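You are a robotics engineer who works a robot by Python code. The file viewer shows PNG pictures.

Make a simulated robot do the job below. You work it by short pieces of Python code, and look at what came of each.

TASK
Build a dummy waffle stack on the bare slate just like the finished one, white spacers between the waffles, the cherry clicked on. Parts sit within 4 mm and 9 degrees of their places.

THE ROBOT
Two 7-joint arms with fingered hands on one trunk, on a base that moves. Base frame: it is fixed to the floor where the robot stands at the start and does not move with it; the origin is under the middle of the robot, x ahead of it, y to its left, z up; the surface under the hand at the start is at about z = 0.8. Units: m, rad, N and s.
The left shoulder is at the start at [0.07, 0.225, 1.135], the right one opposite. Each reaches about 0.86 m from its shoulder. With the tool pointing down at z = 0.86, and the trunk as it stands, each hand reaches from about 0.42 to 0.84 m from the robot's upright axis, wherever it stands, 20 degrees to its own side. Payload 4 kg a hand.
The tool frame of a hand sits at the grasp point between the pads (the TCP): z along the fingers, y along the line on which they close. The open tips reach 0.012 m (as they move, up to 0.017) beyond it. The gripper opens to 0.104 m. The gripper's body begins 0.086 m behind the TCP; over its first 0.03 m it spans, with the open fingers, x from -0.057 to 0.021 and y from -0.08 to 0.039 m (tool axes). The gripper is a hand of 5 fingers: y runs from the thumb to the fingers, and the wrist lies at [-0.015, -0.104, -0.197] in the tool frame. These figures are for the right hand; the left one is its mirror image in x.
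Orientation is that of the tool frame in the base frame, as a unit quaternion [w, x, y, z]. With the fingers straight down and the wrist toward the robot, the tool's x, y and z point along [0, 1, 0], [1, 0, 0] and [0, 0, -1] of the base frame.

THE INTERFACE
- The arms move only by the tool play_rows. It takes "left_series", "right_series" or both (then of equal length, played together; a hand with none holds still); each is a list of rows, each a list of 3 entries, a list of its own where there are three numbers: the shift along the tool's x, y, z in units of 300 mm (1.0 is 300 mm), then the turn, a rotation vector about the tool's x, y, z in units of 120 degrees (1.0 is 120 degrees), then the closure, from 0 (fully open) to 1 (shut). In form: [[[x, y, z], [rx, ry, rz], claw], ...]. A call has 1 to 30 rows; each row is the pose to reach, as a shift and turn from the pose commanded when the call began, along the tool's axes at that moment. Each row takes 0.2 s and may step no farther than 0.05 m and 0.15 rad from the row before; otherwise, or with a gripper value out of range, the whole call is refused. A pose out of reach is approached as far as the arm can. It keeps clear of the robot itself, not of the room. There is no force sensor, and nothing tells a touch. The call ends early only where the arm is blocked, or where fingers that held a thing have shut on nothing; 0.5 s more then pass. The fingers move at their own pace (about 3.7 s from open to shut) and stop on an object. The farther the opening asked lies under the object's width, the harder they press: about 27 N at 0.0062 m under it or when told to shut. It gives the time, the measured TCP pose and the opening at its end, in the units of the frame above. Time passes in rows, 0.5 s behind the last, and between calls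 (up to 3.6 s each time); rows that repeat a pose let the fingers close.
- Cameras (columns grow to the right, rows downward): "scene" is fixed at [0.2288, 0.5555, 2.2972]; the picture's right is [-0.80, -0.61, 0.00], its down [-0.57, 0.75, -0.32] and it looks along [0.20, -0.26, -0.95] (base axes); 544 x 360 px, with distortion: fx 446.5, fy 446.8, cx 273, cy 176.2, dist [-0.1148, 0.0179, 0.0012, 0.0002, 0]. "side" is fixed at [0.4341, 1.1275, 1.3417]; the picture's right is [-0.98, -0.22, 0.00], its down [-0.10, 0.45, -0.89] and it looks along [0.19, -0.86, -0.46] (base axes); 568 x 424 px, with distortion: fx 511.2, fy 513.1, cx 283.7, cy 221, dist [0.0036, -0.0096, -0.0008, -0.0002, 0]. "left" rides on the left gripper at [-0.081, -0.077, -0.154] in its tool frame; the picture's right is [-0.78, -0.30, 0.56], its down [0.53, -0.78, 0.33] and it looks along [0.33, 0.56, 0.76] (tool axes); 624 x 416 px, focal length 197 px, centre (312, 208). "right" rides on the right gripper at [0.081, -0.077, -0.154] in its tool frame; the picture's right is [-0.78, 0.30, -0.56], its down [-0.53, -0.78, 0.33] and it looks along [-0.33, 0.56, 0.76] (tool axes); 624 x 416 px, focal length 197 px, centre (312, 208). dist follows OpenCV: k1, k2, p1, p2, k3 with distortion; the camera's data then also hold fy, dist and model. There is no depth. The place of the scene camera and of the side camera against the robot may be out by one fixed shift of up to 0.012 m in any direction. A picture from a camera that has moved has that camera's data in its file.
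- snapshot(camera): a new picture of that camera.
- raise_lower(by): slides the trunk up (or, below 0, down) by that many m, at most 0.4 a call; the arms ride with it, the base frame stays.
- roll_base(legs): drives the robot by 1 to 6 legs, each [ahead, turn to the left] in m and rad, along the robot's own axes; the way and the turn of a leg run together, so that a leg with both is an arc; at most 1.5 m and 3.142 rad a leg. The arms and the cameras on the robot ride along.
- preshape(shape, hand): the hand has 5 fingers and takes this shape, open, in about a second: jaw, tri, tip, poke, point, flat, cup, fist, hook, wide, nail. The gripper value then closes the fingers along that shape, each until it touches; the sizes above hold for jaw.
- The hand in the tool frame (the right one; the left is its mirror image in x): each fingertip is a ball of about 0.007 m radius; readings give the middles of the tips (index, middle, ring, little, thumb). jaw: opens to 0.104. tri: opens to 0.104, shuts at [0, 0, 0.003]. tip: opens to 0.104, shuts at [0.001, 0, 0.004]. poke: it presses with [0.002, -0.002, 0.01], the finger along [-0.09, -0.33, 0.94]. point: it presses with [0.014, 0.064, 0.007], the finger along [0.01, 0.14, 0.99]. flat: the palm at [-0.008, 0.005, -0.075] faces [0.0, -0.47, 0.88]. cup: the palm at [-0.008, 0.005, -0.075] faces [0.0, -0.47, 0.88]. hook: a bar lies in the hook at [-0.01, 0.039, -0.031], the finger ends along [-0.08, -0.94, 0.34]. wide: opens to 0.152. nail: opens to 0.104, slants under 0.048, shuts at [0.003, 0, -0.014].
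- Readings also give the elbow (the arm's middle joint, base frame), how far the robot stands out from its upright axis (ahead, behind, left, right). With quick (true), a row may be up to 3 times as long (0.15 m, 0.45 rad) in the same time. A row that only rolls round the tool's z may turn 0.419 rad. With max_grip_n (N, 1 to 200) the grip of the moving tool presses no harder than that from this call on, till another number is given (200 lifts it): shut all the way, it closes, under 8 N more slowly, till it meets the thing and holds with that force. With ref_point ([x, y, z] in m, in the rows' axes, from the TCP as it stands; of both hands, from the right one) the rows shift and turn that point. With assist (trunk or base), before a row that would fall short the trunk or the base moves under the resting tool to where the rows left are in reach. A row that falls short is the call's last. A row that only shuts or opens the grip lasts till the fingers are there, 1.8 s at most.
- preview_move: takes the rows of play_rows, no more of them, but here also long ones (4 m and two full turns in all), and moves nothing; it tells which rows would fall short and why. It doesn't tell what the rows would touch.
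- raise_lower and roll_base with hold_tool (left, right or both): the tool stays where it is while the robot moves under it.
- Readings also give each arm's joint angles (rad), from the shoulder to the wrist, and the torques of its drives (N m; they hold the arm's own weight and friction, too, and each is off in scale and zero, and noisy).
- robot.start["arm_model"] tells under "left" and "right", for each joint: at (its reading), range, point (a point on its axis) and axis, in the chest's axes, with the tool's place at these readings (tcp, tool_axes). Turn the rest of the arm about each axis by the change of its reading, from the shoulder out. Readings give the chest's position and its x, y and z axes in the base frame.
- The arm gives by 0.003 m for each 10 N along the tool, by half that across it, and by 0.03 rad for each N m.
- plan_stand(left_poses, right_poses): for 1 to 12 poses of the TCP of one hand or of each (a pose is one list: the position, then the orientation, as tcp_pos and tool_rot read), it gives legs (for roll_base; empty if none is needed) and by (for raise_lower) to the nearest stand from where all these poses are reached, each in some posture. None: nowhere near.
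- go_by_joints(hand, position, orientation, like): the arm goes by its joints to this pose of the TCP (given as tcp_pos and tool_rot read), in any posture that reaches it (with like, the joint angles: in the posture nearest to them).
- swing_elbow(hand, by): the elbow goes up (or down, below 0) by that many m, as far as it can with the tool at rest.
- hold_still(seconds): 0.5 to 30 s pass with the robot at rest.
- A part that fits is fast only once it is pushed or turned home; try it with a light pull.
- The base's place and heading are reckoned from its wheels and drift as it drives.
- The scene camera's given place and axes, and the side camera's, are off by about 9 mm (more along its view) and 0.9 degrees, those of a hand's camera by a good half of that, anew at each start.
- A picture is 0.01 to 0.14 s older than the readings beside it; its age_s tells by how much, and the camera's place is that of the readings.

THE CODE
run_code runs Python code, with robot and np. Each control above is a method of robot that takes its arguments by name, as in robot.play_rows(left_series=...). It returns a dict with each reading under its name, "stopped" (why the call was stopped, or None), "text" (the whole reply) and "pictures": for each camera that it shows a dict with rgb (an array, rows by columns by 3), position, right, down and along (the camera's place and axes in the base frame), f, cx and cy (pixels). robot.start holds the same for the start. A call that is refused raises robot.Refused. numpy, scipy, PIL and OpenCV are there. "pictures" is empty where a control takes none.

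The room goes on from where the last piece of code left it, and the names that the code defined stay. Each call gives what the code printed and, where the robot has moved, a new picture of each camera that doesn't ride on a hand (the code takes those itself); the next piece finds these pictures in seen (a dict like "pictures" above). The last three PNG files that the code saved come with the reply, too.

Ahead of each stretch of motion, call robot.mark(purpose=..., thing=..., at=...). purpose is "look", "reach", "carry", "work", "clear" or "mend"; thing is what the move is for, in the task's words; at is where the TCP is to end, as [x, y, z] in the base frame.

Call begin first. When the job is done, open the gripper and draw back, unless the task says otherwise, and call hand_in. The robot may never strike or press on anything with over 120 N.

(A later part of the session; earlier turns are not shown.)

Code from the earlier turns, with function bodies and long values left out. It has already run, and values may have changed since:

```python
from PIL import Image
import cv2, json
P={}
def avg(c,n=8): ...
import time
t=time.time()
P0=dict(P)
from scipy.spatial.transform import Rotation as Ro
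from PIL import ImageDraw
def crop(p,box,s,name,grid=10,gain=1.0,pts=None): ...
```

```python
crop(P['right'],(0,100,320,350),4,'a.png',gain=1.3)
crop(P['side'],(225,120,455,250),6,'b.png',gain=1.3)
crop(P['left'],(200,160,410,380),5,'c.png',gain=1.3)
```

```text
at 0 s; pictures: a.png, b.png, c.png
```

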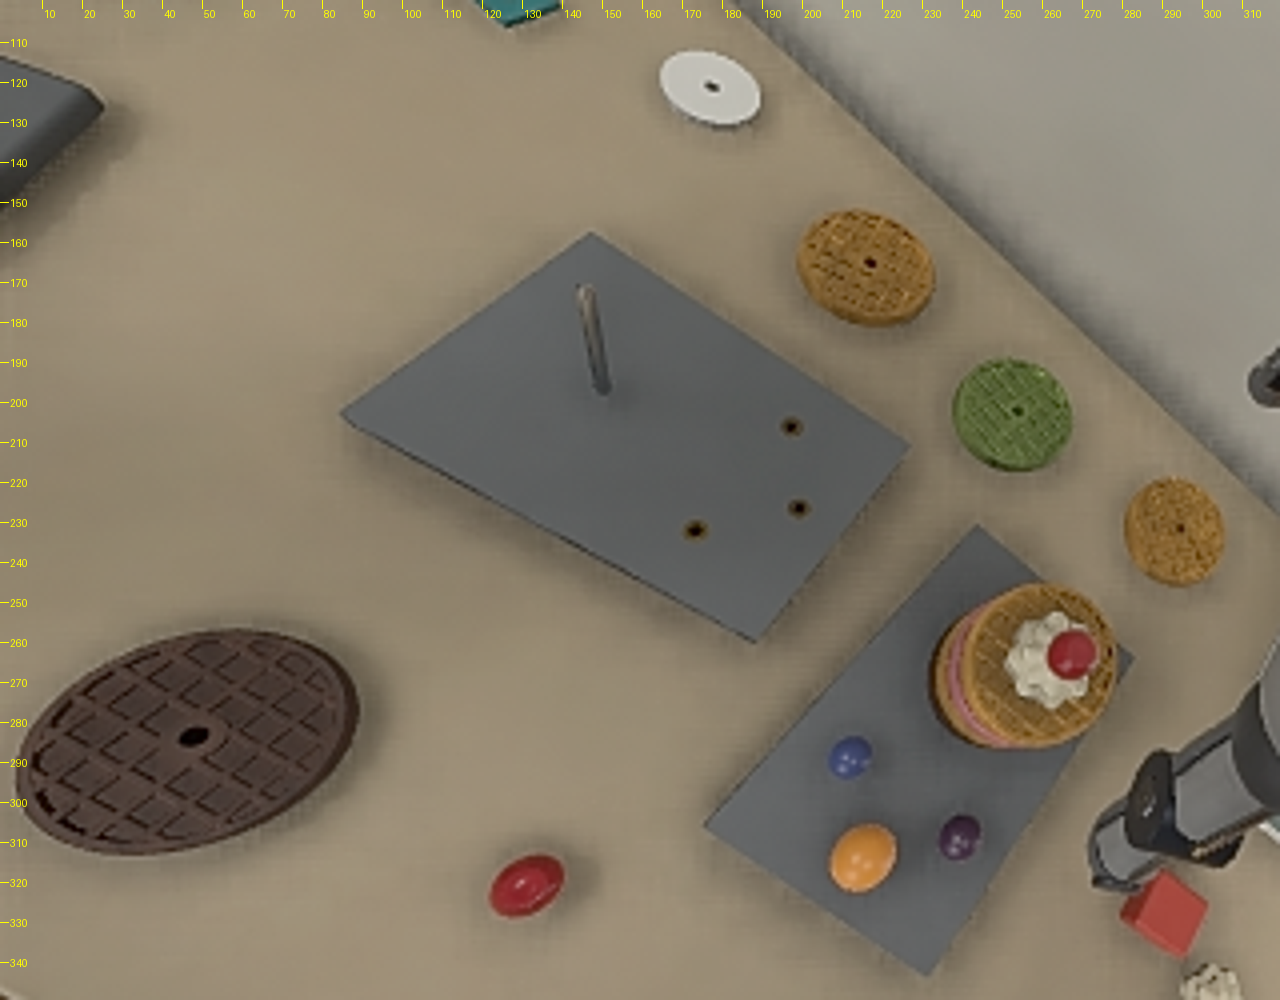

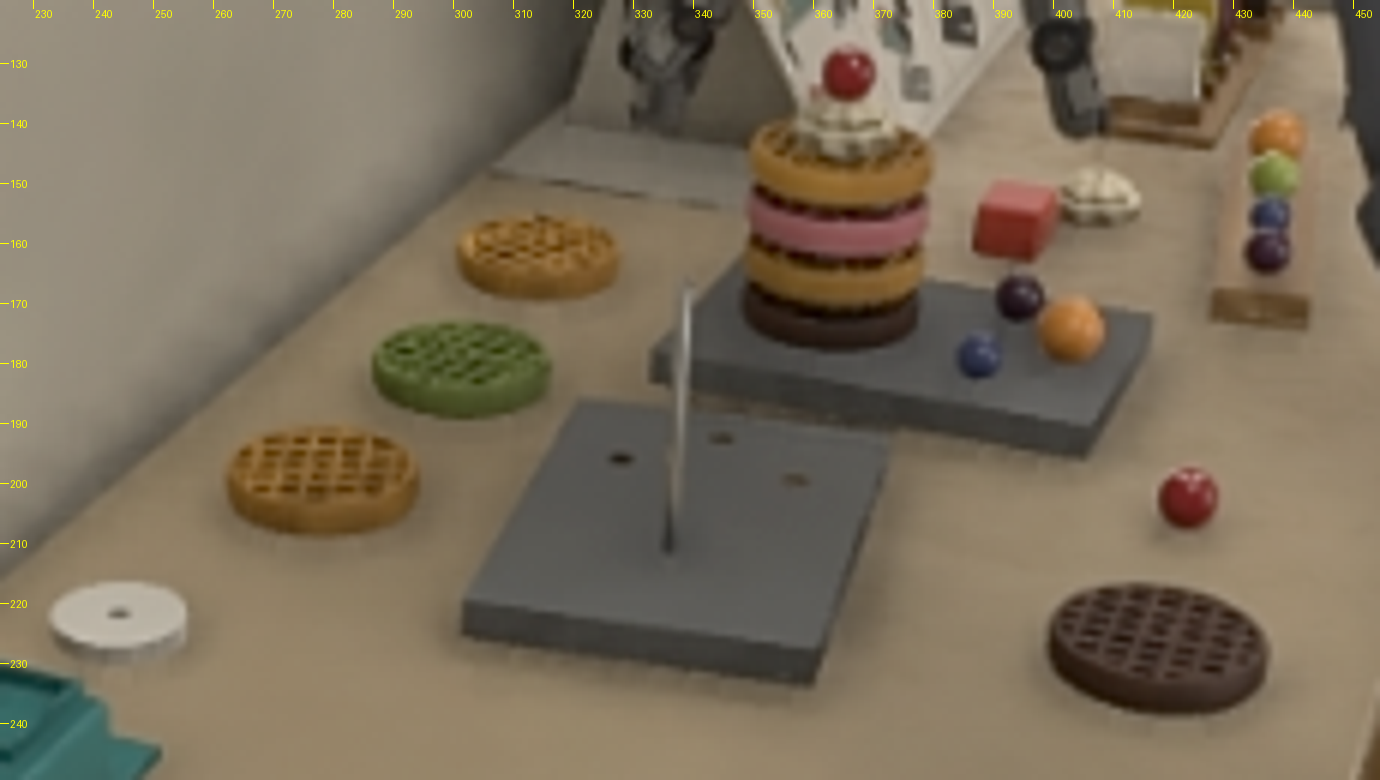

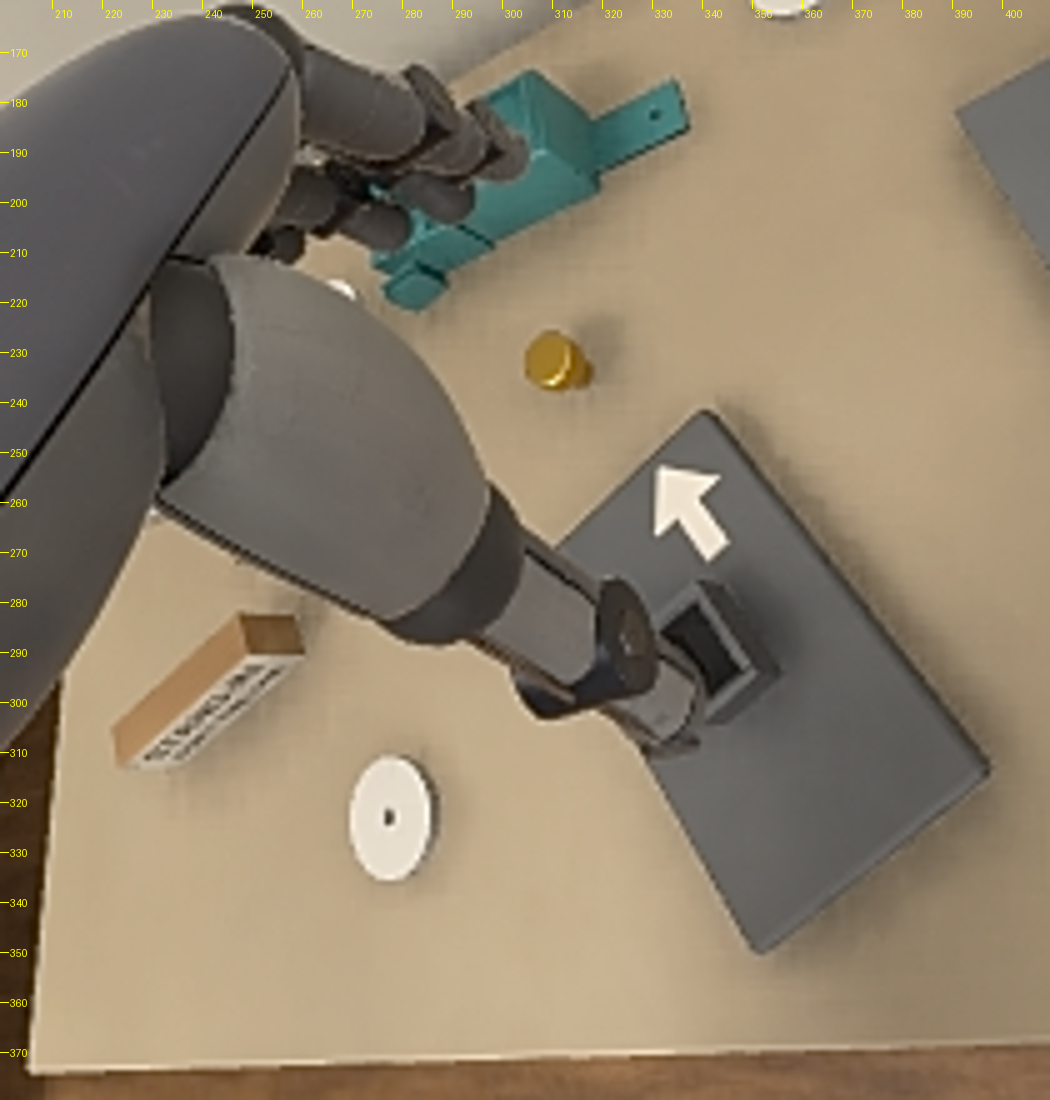

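```python
from scipy.optimize import least_squares
VIEWS={}  # name -> (camera, picture)
OBS=[]
for c in P0: VIEWS[c+'0']=(c,P0[c])
def add(view,org,s,sig=0.4,**kw):
    for k,(X,Y) in kw.items():
        OBS.append((view,k,np.array([org[0]+X/s-0.5,org[1]+Y/s-0.5]),sig))
add('scene0',(220,50),6,g2=(576,214),gr=(433,359),g1=(270,475),sp1=(77,595),hA=(448,551),hB=(524,551),hC=(537,621),cherry=(777,729),br=(643,875),mch=(720,328),mblue=(742,529),mor=(821,526),mpur=(827,458),rpur=(1051,458),rblue=(1098,403),rgr=(1145,346),ror=(1192,290),cream=(1034,275))
add('scene0',(220,50),6,0.8,pt=(414,606),pb=(409,678),c1=(262,683),c2=(468,463),c3=(633,590),m1=(554,415),m2=(768,628),m3=(918,495))
add('scene0',(90,130),6,sp2=(493,557),sp3=(834,881),pink=(312,689),lamp=(784,258),arrow=(941,513))
add('side0',(225,120),6,sp1=(119,613),hA=(621,459),hB=(721,439),hC=(796,480),cherry=(1188,498),mch=(849,73),mblue=(979,356),mor=(1071,329),mpur=(1020,297),rpur=(1268,251),rblue=(1271,216),rgr=(1275,175),ror=(1278,136))
add('side0',(225,120),6,0.8,pt=(688,284),pb=(668,550),c1=(462,600),c2=(579,398),c3=(893,432),c4=(817,648),m1=(650,350),m2=(1088,425),m3=(1154,313))
add('side0',(90,200),3.6,sp2=(354,421),sp3=(947,547),pink=(167,585),arrow=(831,247))
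add('left0',(330,0),4,g2=(1042,136),gr=(648,375),g1=(352,514),sp1=(114,617),hA=(561,617),hB=(700,631),hC=(680,735),br=(735,1182))
add('left0',(330,0),4,0.8,pt=(413,638),pb=(432,767),c1=(244,731),c2=(651,500),c3=(924,716),c4=(382,948),m1=(849,436))
add('left0',(200,160),5,sp3=(389,817),lamp=(655,115),arrow=(659,465))
add('right0',(0,100),4,sp1=(712,87),g1=(870,263),gr=(1017,411),g2=(1180,528),hA=(791,427),hB=(799,508),hC=(695,530),br=(194,737),cherry=(527,886),mblue=(850,757),mor=(863,858),mpur=(960,837),mch=(1072,654))
add('right0',(0,100),4,0.8,pt=(585,289),pb=(603,390),c1=(591,232),c2=(911,445),c3=(756,641),c4=(340,412),m1=(978,524),m2=(704,825),m3=(929,977))
add('right0',(160,210),6,cream=(871,861),rpur=(547,1057),rblue=(674,1101),rgr=(795,1147),ror=(908,1188))
CAL={c:np.zeros(6) for c in P0}
def campose(c,p,cal=None):
    cal=CAL[c] if cal is None else cal
    R=np.array([p['right'],p['down'],p['along']]).T
    U,_,Vt=np.linalg.svd(R); R=U@Vt
    return np.array(p['position'])+R@cal[:3], R@Ro.from_rotvec(cal[3:]).as_matrix()
def projR(p,o,R,X):
    q=(np.atleast_2d(X)-o)@R
    x=q[:,0]/q[:,2];y=q[:,1]/q[:,2]
    if 'dist' in p:
        k1,k2,p1,p2,k3=p['dist'];r2=x*x+y*y;k=1+k1*r2+k2*r2**2+k3*r2**3
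        x,y=x*k+2*p1*x*y+p2*(r2+2*x*x),y*k+p1*(r2+2*y*y)+2*p2*x*y
    return np.stack([p['cx']+p['f']*x,p['cy']+p.get('fy',p['f'])*y],1)
def proj(c,p,X,cal=None):
    o,R=campose(c,p,cal); return projR(p,o,R,X)
def ray(c,p,uv):
    o,R=campose(c,p)
    K=np.array([[p['f'],0,p['cx']],[0,p.get('fy',p['f']),p['cy']],[0,0,1]])
    xy=cv2.undistortPoints(np.array([[uv]],float),K,np.array(p.get('dist',np.zeros(5))))[0,0]
    d=R@np.array([xy[0],xy[1],1]);return o,d/np.linalg.norm(d)
def onz(c,p,uv,z):
    o,d=ray(c,p,uv);return o+d*(z-o[2])/d[2]
def tri(rays):
    A=np.zeros((3,3));b=np.zeros(3)
    for o,d in rays:
        M=np.eye(3)-np.outer(d,d);A+=M;b+=M@o
    return np.linalg.solve(A,b)
PT={}
SAMEZ=[['hA','hB','hC','pb','c1','c2','c3','c4','m1','m2','m3'],['g1','g2','gr','br','pink'],['sp1','sp2','sp3']]
EXTRA=[]
def bundle(verbose=True):
    names=sorted({k for _,k,_,_ in OBS if sum(1 for o in OBS if o[1]==k)>1})
    cams=list(CAL)
    for k in names:
        if k not in PT: PT[k]=tri([ray(*VIEWS[v],uv) for v,kk,uv,_ in OBS if kk==k])
    x0=np.concatenate([CAL[c] for c in cams]+[PT[k] for k in names])
    ob=[o for o in OBS if o[1] in names]
    byv={}
    for o in ob: byv.setdefault(o[0],[]).append(o)
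    ob=[o for v in byv for o in byv[v]]
    def un(x): return {c:x[6*i:6*i+6] for i,c in enumerate(cams)},{k:x[24+3*i:27+3*i] for i,k in enumerate(names)}
    def res(x):
        cal,pt=un(x);r=[]
        for v,os_ in byv.items():
            c,p=VIEWS[v]
            r.append(((proj(c,p,np.array([pt[o[1]] for o in os_]),cal[c])-np.array([o[2] for o in os_]))/np.array([[o[3]] for o in os_])).ravel())
        for c in cams:
            s=[.008,.008,.012,.01,.01,.01] if c in('scene','side') else [.003,.003,.004,.006,.006,.006]
            r.append(cal[c]/s)
        for g in SAMEZ:
            z=np.array([pt[k][2] for k in g if k in pt]);r.append((z-z.mean())/0.0004)
        r.append((pt['pt'][:2]-pt['pb'][:2])/0.0003)
        for f in EXTRA: r.append(f(cal,pt))
        return np.concatenate(r)
    s=least_squares(res,x0,x_scale=0.001,loss='soft_l1',f_scale=2)
    cal,pt=un(s.x);CAL.update(cal);PT.update(pt)
    cov=np.linalg.inv(s.jac.T@s.jac);sc,sp=un(np.sqrt(np.diag(cov)))
    r=res(s.x)
    if verbose:
        for c in cams: print(c,np.round(cal[c]*1000,1),np.round(sc[c]*1000,1))
        for k in names:
            if verbose is True or k in verbose: print(k,np.round(pt[k],4),np.round(sp[k]*1000,1))
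        print('rms',np.sqrt(np.mean(r[:2*len(ob)]**2)))
        for i,o in enumerate(ob):
            if np.linalg.norm(r[2*i:2*i+2])>2.5: print('big',o[:2],r[2*i:2*i+2]*o[3])
np.set_printoptions(suppress=True,precision=4,linewidth=160)
bundle()
```

```text
scene [ -3.8  -5.5   5.3   1.7 -18.5   2.9] [6.4 6.6 8.7 4.3 4.3 3.7]
side [-7.8  1.5  8.1 -2.3 -3.2 -1.8] [4.9 4.7 7.6 2.9 3.6 3.5]
left [-0.1  5.8 -1.4 -1.7  1.2 -2.3] [2.3 3.1 2.7 3.6 3.8 3.3]
right [ 2.7 -0.9  1.  -6.1  3.6 -5.5] [2.8 2.4 2.8 3.7 4.1 3.7]
arrow [0.5545 0.3312 0.8176] [3.2 3.2 4.3]
br [0.3781 0.1071 0.8128] [3.  2.8 4.4]
c1 [0.6255 0.1476 0.8171] [3.6 3.  4.4]
c2 [ 0.6131 -0.0408  0.8171] [3.6 3.2 4.4]
c3 [ 0.4838 -0.0328  0.8171] [3.2 3.1 4.4]
c4 [0.4966 0.1552 0.8171] [3.1 2.9 4.4]
cherry [ 0.3658 -0.0143  0.8095] [3.1 3.  4.5]
cream [ 0.406  -0.3563  0.8214] [ 3.5  8.8 11.9]
g1 [0.7046 0.0392 0.8129] [4.  3.  4.4]
g2 [ 0.6615 -0.2214  0.8129] [4.  4.2 4.4]
gr [ 0.6719 -0.0839  0.8129] [3.9 3.4 4.4]
hA [0.5873 0.0152 0.8171] [3.4 2.9 4.4]
hB [ 0.5506 -0.0126  0.8171] [3.2 3.  4.4]
hC [0.5175 0.0198 0.8172] [3.1 2.9 4.4]
lamp [0.727  0.2655 0.8065] [4.3 3.2 5.4]
m1 [ 0.5908 -0.0971  0.8171] [3.6 3.4 4.4]
m2 [ 0.406  -0.0598  0.8171] [3.2 3.3 4.4]
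m3 [ 0.3799 -0.1872  0.8171] [3.3 4.  4.4]
mblue [ 0.4526 -0.0997  0.8263] [3.1 3.3 4.5]
mch [ 0.5187 -0.1496  0.9288] [3.2 3.4 4. ]
mor [ 0.4157 -0.1281  0.8304] [3.1 3.4 4.5]
mpur [ 0.4384 -0.1683  0.8272] [3.2 3.7 4.6]
pb [0.5571 0.0922 0.8171] [3.2 2.7 4.4]
pink [0.7751 0.6272 0.8129] [4.6 4.9 4.4]
pt [0.5571 0.0921 0.9254] [3.2 2.7 3.9]
rblue [ 0.3268 -0.3029  0.8248] [3.4 4.7 4.8]
rgr [ 0.3238 -0.3521  0.828 ] [3.5 5.1 4.9]
ror [ 0.3212 -0.4013  0.831 ] [3.6 5.6 5. ]
rpur [ 0.3297 -0.253   0.826 ] [3.3 4.3 4.8]
sp1 [0.7506 0.1687 0.8074] [4.1 3.  4.4]
sp2 [0.7452 0.5066 0.8074] [4.3 4.2 4.4]
sp3 [0.4734 0.5289 0.8074] [3.3 4.1 4.4]
rms 0.2778494815397101
at 0 s; pictures: none, as the robot has not moved
```

```python
def circ(c,r,n=48):
    a=np.linspace(0,2*np.pi,n,endpoint=False);return np.array(c)+np.stack([r*np.cos(a),r*np.sin(a),0*a],1)
def uv(org,s,X,Y): return np.array([org[0]+X/s-0.5,org[1]+Y/s-0.5])
S=P0['side']
def width(c,p,k,a,b):
    o,_=campose(c,p); d=np.linalg.norm(PT[k]-o)
    r1=ray(c,p,a)[1];r2=ray(c,p,b)[1]; return d*np.arccos(r1@r2)
o=(225,120)
for k,a,b in [('g1',(226,470),(419,475)),('gr',(371,360),(552,365)),('g2',(456,250),(621,252)),('br',(1048,635),(1269,645)),('sp1',(49,612),(189,615)),('cherry',(1158,498),(1218,498)),('mch',(822,73),(876,73)),('mblue',(956,356),(1002,356)),('mor',(1037,329),(1105,329)),('mpur',(995,297),(1045,297)),('rpur',(1244,251),(1291,251)),('rblue',(1250,216),(1291,216)),('ror',(1250,136),(1307,136)),('cream',(1057,200),(1141,200))]:
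    print(k,round(width('side',S,k,uv(o,6,*a),uv(o,6,*b))*1000,1))
for k,a,b in [('sp3',(886,547),(1008,552)),('pink',(66,600),(268,585))]:
    print(k,round(width('side',S,k,uv((90,200),3.6,*a),uv((90,200),3.6,*b))*1000,1))
# heights along the near edge of the model
def zat(c,p,u,xy):
    o,d=ray(c,p,u);t=((np.array(xy)-o[:2])@d[:2])/(d[:2]@d[:2]);return o[2]+t*d[2]
print('slate bottom',zat('side',S,uv(o,6,462,636),PT['c1'][:2]),zat('side',S,uv(o,6,813,686),PT['c4'][:2]))
oc,_=campose('side',S); m=PT['mch'][:2]; dd=(oc[:2]-m);dd/=np.linalg.norm(dd)
zs=np.arange(0.812,0.90,0.001)
q=proj('side',S,np.array([[*(m+dd*0.0375),z] for z in zs]))
from scipy.ndimage import map_coordinates
def samp(p,q): return np.stack([map_coordinates(p['rgb'][...,i].astype(float),[q[:,1],q[:,0]],order=1) for i in range(3)],1)
for z,cx in zip(zs[::2],samp(S,q)[::2]): print(round(z,3),cx.round(),end='; ')
pts=np.vstack([circ(PT[k],0.0375) for k in ['g1','g2','gr','br','pink']]+[circ(PT[k],0.025) for k in ['sp1','sp2','sp3']]+[circ([*PT[k][:2],0.799],0.0375) for k in ['br','pink']]+[circ([*PT[k][:2],0.799],0.025) for k in ['sp3']])
crop(S,(90,200,450,424),3.6,'a.png',20,pts=proj('side',S,pts))
crop(P0['right'],(0,240,160,340),8,'b.png',gain=1.4,pts=proj('right',P0['right'],np.vstack([pts,circ(PT['br'],0.004,16)])))
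crop(P0['left'],(410,140,530,210),10,'c.png',gain=1.3,pts=proj('left',P0['left'],np.vstack([circ(PT[k],0.003,12) for k in ['pt','pb','hA','hB','hC']])))
```

```text
g1 77.4
gr 78.5
g2 77.7
br 77.2
sp1 51.4
cherry 22.9
mch 22.6
mblue 19.0
mor 28.3
mpur 21.5
rpur 20.6
rblue 18.5
ror 27.2
cream 40.2
sp3 50.2
pink 77.6
slate bottom 0.8018885761848167 0.8011663149026537
0.812 [57. 56. 53.]; 0.814 [58. 56. 54.]; 0.816 [43. 40. 38.]; 0.818 [27. 22. 19.]; 0.82 [18. 12.  8.]; 0.822 [21. 13.  9.]; 0.824 [23. 15. 11.]; 0.826 [26. 18. 13.]; 0.828 [29. 22. 17.]; 0.83 [23. 16. 12.]; 0.832 [16.  9.  5.]; 0.834 [12.  5.  0.]; 0.836 [25. 16.  6.]; 0.838 [45. 31. 14.]; 0.84 [68. 47. 22.]; 0.842 [84. 59. 26.]; 0.844 [89. 61. 23.]; 0.846 [92. 61. 22.]; 0.848 [96. 63. 23.]; 0.85 [101.  70.  31.]; 0.852 [90. 61. 28.]; 0.854 [68. 44. 18.]; 0.856 [41. 21.  3.]; 0.858 [39. 19.  7.]; 0.86 [56. 31. 24.]; 0.862 [82. 48. 44.]; 0.864 [108.  63.  61.]; 0.866 [110.  61.  60.]; 0.868 [112.  60.  59.]; 0.87 [114.  60.  60.]; 0.872 [116.  64.  63.]; 0.874 [117.  69.  68.]; 0.876 [90. 50. 48.]; 0.878 [55. 24. 20.]; 0.88 [38. 14.  5.]; 0.882 [54. 30. 11.]; 0.884 [81. 54. 23.]; 0.886 [106.  73.  33.]; 0.888 [115.  76.  29.]; 0.89 [119.  78.  28.]; 0.892 [124.  82.  31.]; 0.894 [128.  87.  36.]; 0.896 [128.  89.  41.]; 0.898 [109.  75.  34.];
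at 0 s; pictures: a.png, b.png, c.png
```

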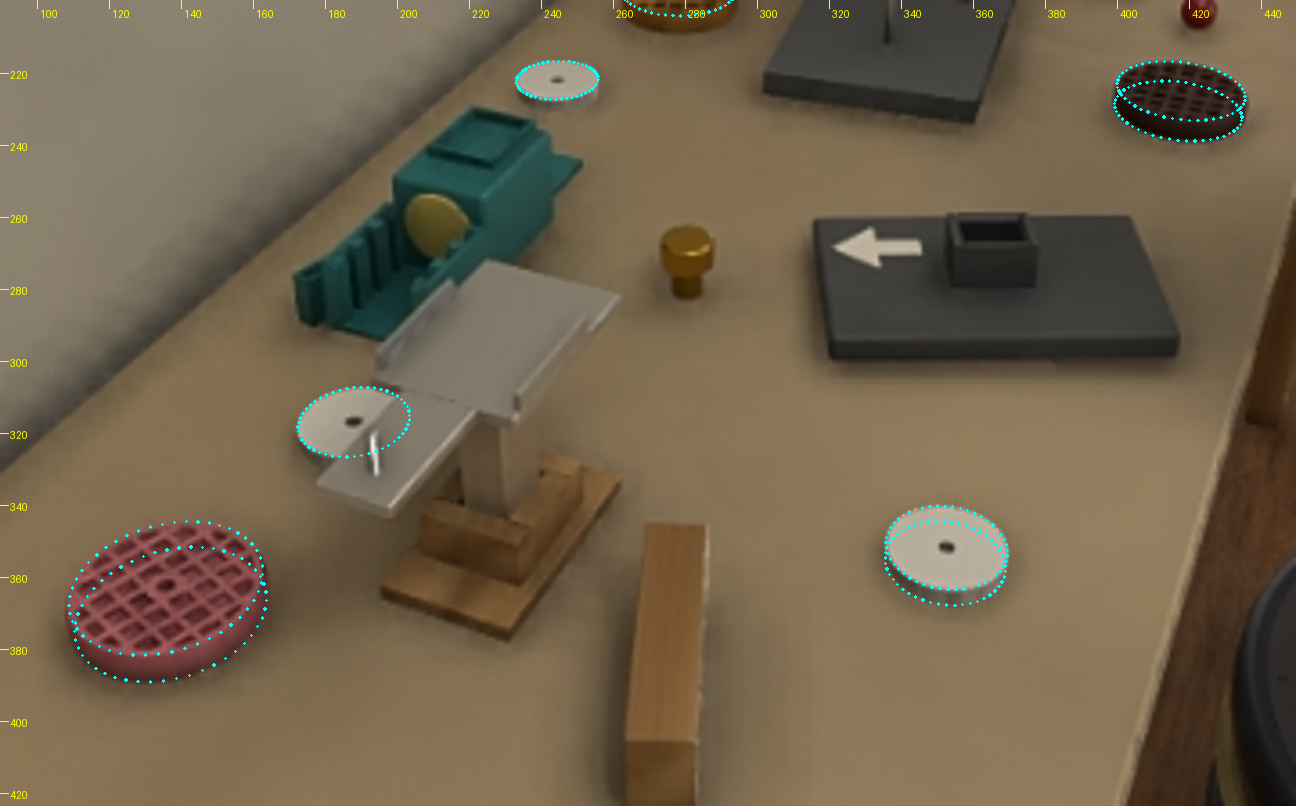

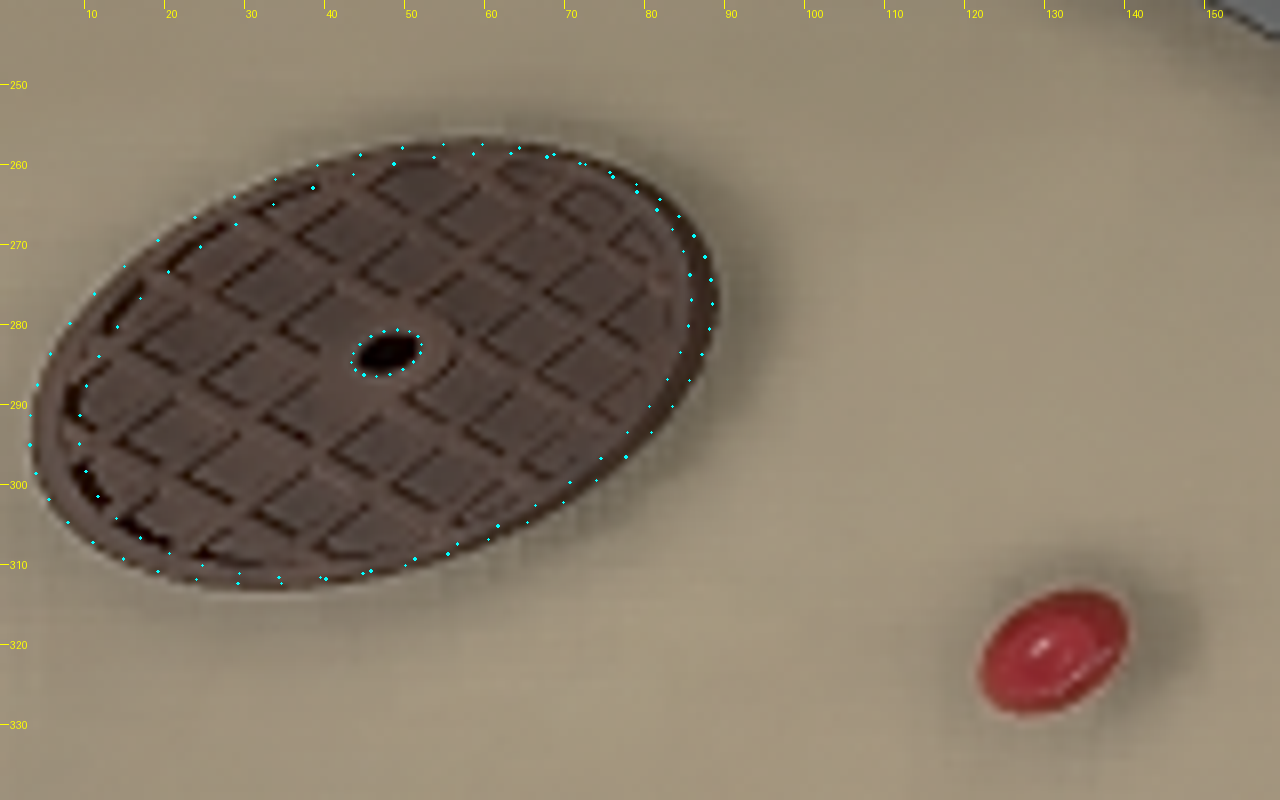

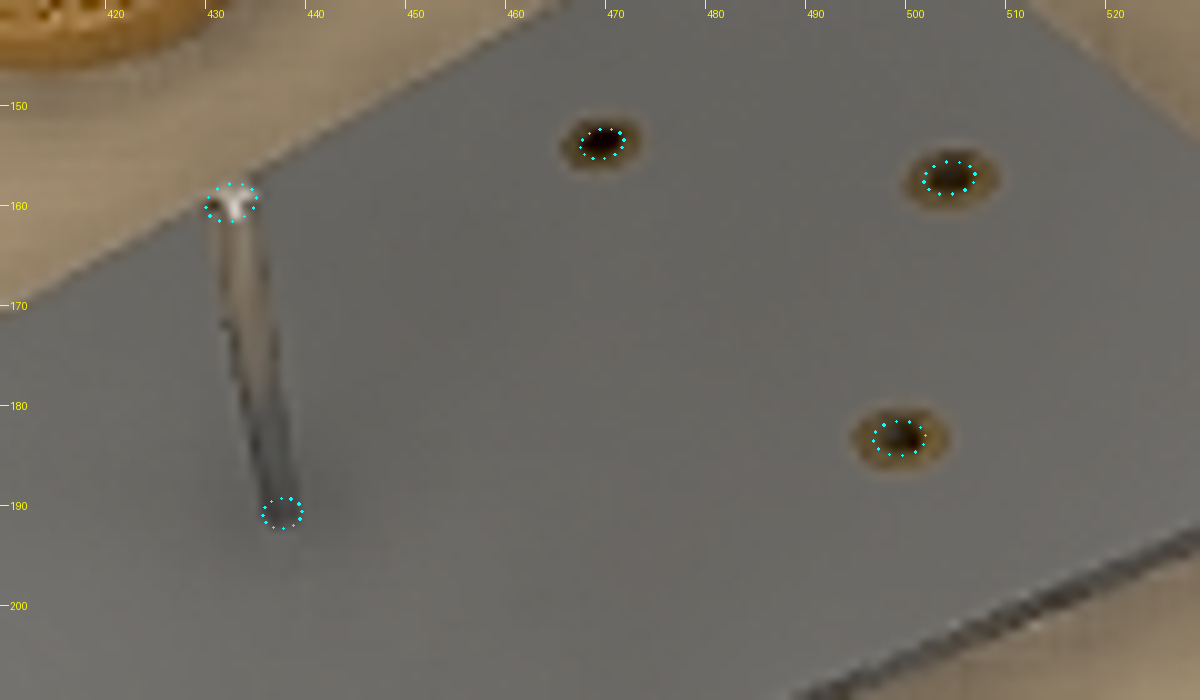

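```python
SC=P0['scene']
def t2(a,b): return tri([ray('scene',SC,uv((90,130),6,*a)),ray('side',S,uv((90,200),3.6,*b))])
for n,a,b in [('plate far-right',(551,589),(488,260)),('plate near-right',(625,679),(621,295)),('plate near-left',(491,787),(513,422)),('plate far-left',(420,697),(374,380)),('tongue far',(348,796),(317,482)),('tongue near',(384,841),(388,515)),('tpin',(380,796),(373,433)),('foot nr',(655,709),(621,482)),('foot nl',(516,821),(510,635)),
  ('knob',(813,476),(687,240)),('sign1',(643,833),(706,525)),('sign2',(548,1013),(695,742)),('sign3',(512,993),(626,740)),('lamp top fr',(688,246),(476,107)),('lamp top nr',(750,312),(551,130)),('lamp fl',(499,384),(294,275)),('lamp top fl',(596,318),(394,176))]:
    print(n,t2(a,b))
print('table',[onz('scene',SC,uv((90,130),6,*a),0.7995) for a in [(20,680),(430,335),(840,5),(408,1198),(740,1198),(1112,860)]])
print('table R',[onz('right',P0['right'],uv((0,100),4,*a),0.7995) for a in [(730,0),(1280,515)]])
print('cube',onz('right',P0['right'],uv((160,210),6,800,712),0.825))
print('card',[onz('scene',SC,uv((220,50),6,*a),0.7995) for a in [(625,50),(820,225)]],[onz('side',S,uv((225,120),6,*a),0.7995) for a in [(490,172),(720,210)]],onz('right',P0['right'],(400,372),0.80),onz('right',P0['right'],(318,308),0.80))
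print('card top',tri([ray('scene',SC,(341,22)),ray('side',S,(324,61))]))
AM=robot.start['arm_model']
def fk(h,q,full=False):
    m=AM[h];R=np.eye(3);t=np.zeros(3);pts=[];axs=[]
    for i in range(7):
        p=np.array(m['point'][i]);a=np.array(m['axis'][i]);a=a/np.linalg.norm(a)
        pts.append(R@p+t);axs.append(R@a)
        Ri=cv2.Rodrigues(a*(q[i]-m['at'][i]))[0]
        t=t+R@(p-Ri@p);R=R@Ri
    P_=R@np.array(m['tcp'])+t;Rt=R@np.array(m['tool_axes']).T
    return (P_,Rt,np.array(pts),np.array(axs)) if full else (P_,Rt)
R0=np.array([[0,1,0],[1,0,0],[0,0,-1.]]).T
def Ryaw(d): return Ro.from_euler('z',d,degrees=True).as_matrix()@R0
def quat(R):
    q=Ro.from_matrix(R).as_quat();return [float(q[3]),*map(float,q[:3])]
def Rq(q): return Ro.from_quat([q[1],q[2],q[3],q[0]]).as_matrix()
def ik(h,p,R,chest=(0,0,1.1345),hd=0,q0=None,it=80):
    Rc=Ro.from_euler('z',hd).as_matrix();p=Rc.T@(np.array(p)-chest);R=Rc.T@R
    lo,hi=np.array(AM[h]['range']).T;lo=lo+0.03;hi=hi-0.03
    q=np.clip(np.array(AM[h]['at'] if q0 is None else q0),lo,hi)
    for i in range(it):
        P_,Rt,pts,axs=fk(h,q,True)
        e=np.r_[p-P_,0.3*cv2.Rodrigues(R@Rt.T)[0].ravel()]
        if np.linalg.norm(e)<2e-4:break
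        J=np.vstack([np.cross(axs,P_-pts).T,0.3*axs.T]);free=np.ones(7,bool)
        for k in range(3):
            Jf=J*free;dq=Jf.T@np.linalg.solve(Jf@Jf.T+1e-3*np.eye(6),e)
            bad=((q<=lo+1e-6)&(dq<0))|((q>=hi-1e-6)&(dq>0))
            if not (bad&free).any():break
            free&=~bad
        q=np.clip(q+dq*min(1,0.3/max(1e-9,abs(dq).max())),lo,hi)
    return q,np.linalg.norm(e)
for h,ks in [('left',['br','cherry','sp3','sp1','g1','pink','sp2','pb','pt']),('right',['br','cherry','g2','g1','cream','rpur','ror','hA','hC','pb','pt'])]:
    for k in ks:
        s=''
        for ch in [(0,0,1.1345),(0,0,1.25),(0.13,0,1.1345),(0.13,0,1.25)]:
            s+=' | '+''.join('#' if ik(h,PT[k],Ryaw(y),ch)[1]<1e-3 else '.' for y in range(-90,91,15))
        print(h.ljust(5),k.ljust(6),s)
print(robot.plan_stand(left_poses=[[*map(float,PT[k]),*quat(Ryaw(y))] for k,y in [('pink',30),('pb',0),('pt',0)]])['text'])
```

```text
plate far-right [0.6763 0.5037 0.9027]
plate near-right [0.6138 0.5162 0.9026]
plate near-left [0.6328 0.603  0.901 ]
plate far-left [0.6938 0.5906 0.9012]
tongue far [0.6893 0.6535 0.9033]
tongue near [0.6601 0.6594 0.8988]
tpin [0.671  0.6419 0.9193]
foot nr [0.6159 0.5161 0.8039]
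foot nl [0.6366 0.6121 0.8022]
knob [0.6232 0.3607 0.8304]
sign1 [0.5667 0.5727 0.8386]
sign2 [0.5465 0.6776 0.8354]
sign3 [0.5695 0.6818 0.8349]
lamp top fr [0.7558 0.3032 0.8606]
lamp top nr [0.7074 0.3118 0.8559]
lamp fl [0.8052 0.4289 0.8263]
lamp top fl [0.7759 0.3672 0.8513]
table [array([0.9202, 0.7314, 0.7995]), array([0.8673, 0.4288, 0.7995]), array([0.8075, 0.1164, 0.7995]), array([0.5506, 0.8029, 0.7995]), array([0.4087, 0.6907, 0.7995]), array([0.3603, 0.4257, 0.7995])]
table R [array([0.8212, 0.2038, 0.7995]), array([ 0.7253, -0.3017,  0.7995])]
cube [ 0.4426 -0.304   0.825 ]
card [array([ 0.7115, -0.349 ,  0.7995]), array([ 0.5368, -0.3167,  0.7995])] [array([ 0.709 , -0.3499,  0.7995]), array([ 0.5874, -0.3213,  0.7995])] [ 0.4439 -0.7406  0.8   ] [ 0.5095 -0.3749  0.8   ]
card top [ 0.6631 -0.3436  1.0618]
left  br      | ###########.. | ############. | ............. | #########....
left  cherry  | ##########... | ###########.. | #....###..... | #########....
left  sp3     | ############# | ############# | ############# | #############
left  sp1     | ...#######... | .....####.... | ############# | #############
left  g1      | .##########.. | ...######.... | ############# | #############
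left  pink    | ............. | ............. | ......######. | .............
left  sp2     | ........#.... | ............. | ...########## | ....#########
left  pb      | ############# | ############# | ############. | ############.
left  pt      | ############# | ############# | ############# | ############.
right br      | ..########### | .############ | .....######## | ....#########
right cherry  | ...########## | ..########### | .....#......# | ....#########
right g2      | ############# | ############. | ############# | #############
right g1      | ....#######.. | ......###.... | ############# | ..###########
right cream   | ############# | ############# | ........##### | #############
right rpur    | .........#### | .############ | ............. | ........#####
right ror     | ##....####### | ############# | ........##### | #############
right hA      | ############# | .############ | .############ | #############
right hC      | ############# | ############# | ..########### | .############
right pb      | ..########### | ...########## | .############ | #############
right pt      | ..########### | ..########### | .############ | .############
legs: [[0.0, 0.321], [0.2372, 0.0], [0.0, -0.321]]
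by: 0.0
at 0 s; pictures: scene, side
```

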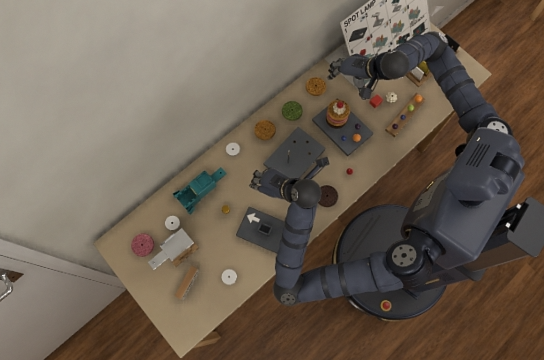

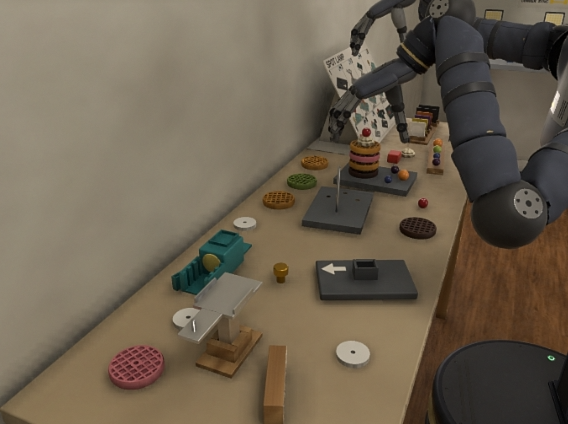

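```python
def rect(c,p,ctr,half=0.05,n=400,gain=1.4):
    g=np.linspace(half,-half,n);X,Y=np.meshgrid(g,g,indexing='ij')
    q=proj(c,p,np.stack([X.ravel()+ctr[0],Y.ravel()+ctr[1],np.full(n*n,ctr[2])],1)).astype(np.float32)
    a=cv2.remap(p['rgb'],q[:,0].reshape(n,n),q[:,1].reshape(n,n),cv2.INTER_CUBIC)
    return ((a/255.)**(1/gain)*255).astype(np.uint8)
def gridang(c,p,ctr,rmin=0.009):
    n=120;g=np.linspace(0.033,-0.033,n);X,Y=np.meshgrid(g,g,indexing='ij')
    a=rect(c,p,ctr,0.033,n).astype(float).sum(2);m=(np.hypot(X,Y)<0.032)&(np.hypot(X,Y)>rmin);a=a[m]-a[m].mean();X=X[m];Y=Y[m]
    best=[]
    for per in np.arange(0.0105,0.0135,0.0005):
        for t in np.arange(-45,45,1.):
            s=sum(abs((a*np.exp(2j*np.pi*(X*np.cos(u)+Y*np.sin(u))/per)).sum()) for u in np.radians([t,t+90]));best.append((s,t,per))
    return max(best)[1:]
mt=[*PT['mch'][:2],0.897]
L=[('right',PT['br']),('left',PT['g1']),('left',PT['g2']),('side',PT['pink']),('right',mt),('right',[*PT['cream'][:2],0.808])]
ims=[rect(c,P0[c],x) for c,x in L]
for c,x in L[:4]: print(gridang(c,P0[c],x))
print('model',gridang('right',P0['right'],mt,0.022))
Image.fromarray(np.vstack([np.hstack(ims[:3]),np.hstack(ims[3:])])).save('a.png')
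crop(S,(400,0,568,424),3,'b.png',20,gain=1.6)
crop(SC,(300,60,544,340),4,'c.png',20,gain=1.6)
from scipy.spatial.transform import Slerp
from scipy.ndimage import gaussian_filter1d
ST=dict(robot.start)
CMD={h:[np.array(ST[h+'_tcp_pos']),Rq(ST[h+'_tool_rot']),0.0] for h in ['left','right']}
def path(h,wps,R=None,claw=None,v=0.04,w=0.12,blend=0.04,rs=(0.0,1.0),cs=(0,0.7),n=None,acc=0.015):
    p0,Ra,c0=CMD[h];R=Ra if R is None else R;claw=c0 if claw is None else claw
    W=[p0]+[np.array(x,float) for x in wps];pts=[W[0]]
    for i in range(1,len(W)-1):
        a,b,c=W[i-1:i+2];la,lc=np.linalg.norm(b-a),np.linalg.norm(c-b)
        s=b+(a-b)/la*min(blend,la*0.5);e=b+(c-b)/lc*min(blend,lc*0.5)
        pts+=[(1-t)**2*s+2*t*(1-t)*b+t*t*e for t in np.linspace(0,1,12)]
    pts=np.array(pts+[W[-1]]);d=np.r_[0,np.cumsum(np.linalg.norm(np.diff(pts,axis=0),axis=1)+1e-9)]
    sl=Slerp([0,1],Ro.from_matrix([Ra,R]))
    N=n or 1
    while True:
        k=np.arange(1,N+1);sp=np.minimum(np.minimum(k,N+1-k)*acc,v);u=np.cumsum(sp)/sp.sum()
        ps=np.stack([np.interp(u*d[-1],d,pts[:,j]) for j in range(3)],1)
        ur=np.clip((u-rs[0])/(rs[1]-rs[0]),0,1);ang=Ro.from_matrix(Ra.T@R).magnitude()
        if n or (sp.sum()>=d[-1]-1e-6 and np.diff(np.r_[0,ur]).max()*ang<=w):break
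        N+=1
    uc=np.clip((u-cs[0])/(cs[1]-cs[0]),0,1)
    return [[ps[i],sl(ur[i]).as_matrix(),c0+(claw-c0)*uc[i]] for i in range(N)]
def rows(h,ps):
    p0,Ra,_=CMD[h]
    return [[list(map(float,Ra.T@(p-p0)/0.3)),list(map(float,Ro.from_matrix(Ra.T@R).as_rotvec()/np.radians(120))),float(np.clip(c,0,1))] for p,R,c in ps]
def rep(h):
    print(h,'cmd',CMD[h][0],'err mm',np.round((np.array(ST[h+'_tcp_pos'])-CMD[h][0])*1000,1),'rot mrad',np.round(Ro.from_matrix(Rq(ST[h+'_tool_rot'])@CMD[h][1].T).as_rotvec()*1000,1),'open',ST[h+'_opening'],'tq',ST[h+'_joint torques'])
def play(left=None,right=None,**kw):
    D={h:x for h,x in [('left',left),('right',right)] if x}
    n=max(map(len,D.values()));D={h:x+[x[-1]]*(n-len(x)) for h,x in D.items()}
    r=robot.play_rows(**{h+'_series':rows(h,x) for h,x in D.items()},**kw)
    ST.update(r)
    for h,x in D.items(): CMD[h]=list(x[-1]);rep(h)
    print('rows',n,'t',r['time_s'],'chest',r['chest position'])
    if r['stopped']: print('STOPPED',r['text']); raise RuntimeError('stopped')
    return r
def prev(left=None,right=None):
    D={h:x for h,x in [('left',left),('right',right)] if x}
    n=max(map(len,D.values()));D={h:x+[x[-1]]*(n-len(x)) for h,x in D.items()}
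    print(n,robot.preview_move(**{h+'_series':rows(h,x) for h,x in D.items()})['text'])
Z=np.array([0,0,1.])
for k in ['rpur','rblue','ror']:
    for y in [0,20,45]:
        print(k,y,end=': ');prev(right=path('right',[PT[k]+0.08*Z,PT[k]],Ryaw(y),rs=(0,.7)))
```

```text
(np.float64(-11.0), np.float64(0.011000000000000001))
(np.float64(9.0), np.float64(0.0105))
(np.float64(-37.0), np.float64(0.011000000000000001))
(np.float64(-32.0), np.float64(0.011000000000000001))
model (np.float64(-2.0), np.float64(0.013000000000000003))
rpur 0: 12 right hand would fall short: row 6, 7, 8, 9, 10, 11, 12 (row 6: joint 4 at its end (1 is at the shoulder); short by 0.016 m and 0.0 rad; the last pose is in reach with the trunk moved by 0.1 m; with assist the robot looks for a place from which the rows are in reach)
right fingertips at the last pose, as now bent (base frame): [[0.388, -0.247, 0.823], [0.389, -0.264, 0.822], [0.389, -0.281, 0.826], [0.387, -0.296, 0.845], [0.271, -0.253, 0.824]]
rpur 20: 12 right hand would fall short: row 6, 7, 8, 9, 10, 11, 12 (row 6: joint 4 at its end (1 is at the shoulder); short by 0.007 m and 0.0 rad; the last pose is in reach with the trunk moved by 0.05 m; with assist the robot looks for a place from which the rows are in reach)
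right fingertips at the last pose, as now bent (base frame): [[0.382, -0.227, 0.823], [0.389, -0.243, 0.822], [0.395, -0.259, 0.826], [0.398, -0.274, 0.845], [0.274, -0.273, 0.824]]
rpur 45: 12 right hand would fall short: row 9 (row 9: joint 4 at its end (1 is at the shoulder); short by 0.02 m and 0.0 rad; another posture of the arm reaches the last pose; with assist the robot looks for a place from which the rows are in reach)
right fingertips at the last pose, as now bent (base frame): [[0.366, -0.207, 0.823], [0.379, -0.219, 0.822], [0.391, -0.231, 0.826], [0.4, -0.243, 0.845], [0.288, -0.294, 0.824]]
rblue 0: 13 right hand would fall short: row 7, 8, 9, 10, 11, 12, 13 (row 7: joint 4 at its end (1 is at the shoulder); short by 0.034 m and 0.0 rad; the last pose is in reach with the trunk moved by 0.05 m; with assist the robot looks for a place from which the rows are in reach)
right fingertips at the last pose, as now bent (base frame): [[0.385, -0.297, 0.822], [0.386, -0.314, 0.821], [0.386, -0.331, 0.825], [0.384, -0.346, 0.844], [0.268, -0.303, 0.823]]
rblue 20: 13 right hand would fall short: row 7, 8, 9, 10, 11, 12, 13 (row 7: joint 4 at its end (1 is at the shoulder); short by 0.019 m and 0.017 rad; another posture of the arm reaches the last pose; with assist the robot looks for a place from which the rows are in reach)
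right fingertips at the last pose, as now bent (base frame): [[0.379, -0.277, 0.822], [0.386, -0.293, 0.821], [0.392, -0.309, 0.825], [0.395, -0.323, 0.844], [0.271, -0.323, 0.823]]
rblue 45: 13 every row is in reach
right fingertips at the last pose, as now bent (base frame): [[0.364, -0.257, 0.822], [0.376, -0.269, 0.821], [0.388, -0.281, 0.825], [0.397, -0.293, 0.844], [0.285, -0.344, 0.823]]
ror 0: 14 right hand would fall short: row 8, 9, 10, 11, 12, 13 (row 8: joint 4 at its end (1 is at the shoulder); short by 0.028 m and 0.0 rad; another posture of the arm reaches the last pose; with assist the robot looks for a place from which the rows are in reach)
right fingertips at the last pose, as now bent (base frame): [[0.379, -0.395, 0.828], [0.38, -0.412, 0.827], [0.38, -0.429, 0.831], [0.378, -0.444, 0.85], [0.262, -0.401, 0.829]]
ror 20: 14 every row is in reach
right fingertips at the last pose, as now bent (base frame): [[0.374, -0.375, 0.828], [0.38, -0.391, 0.827], [0.386, -0.407, 0.831], [0.389, -0.422, 0.85], [0.266, -0.421, 0.829]]
ror 45: 14 every row is in reach
right fingertips at the last pose, as now bent (base frame): [[0.358, -0.356, 0.828], [0.371, -0.367, 0.827], [0.383, -0.379, 0.831], [0.392, -0.391, 0.85], [0.279, -0.443, 0.829]]
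at 0 s; pictures: scene, side, a.png, b.png, c.png
```

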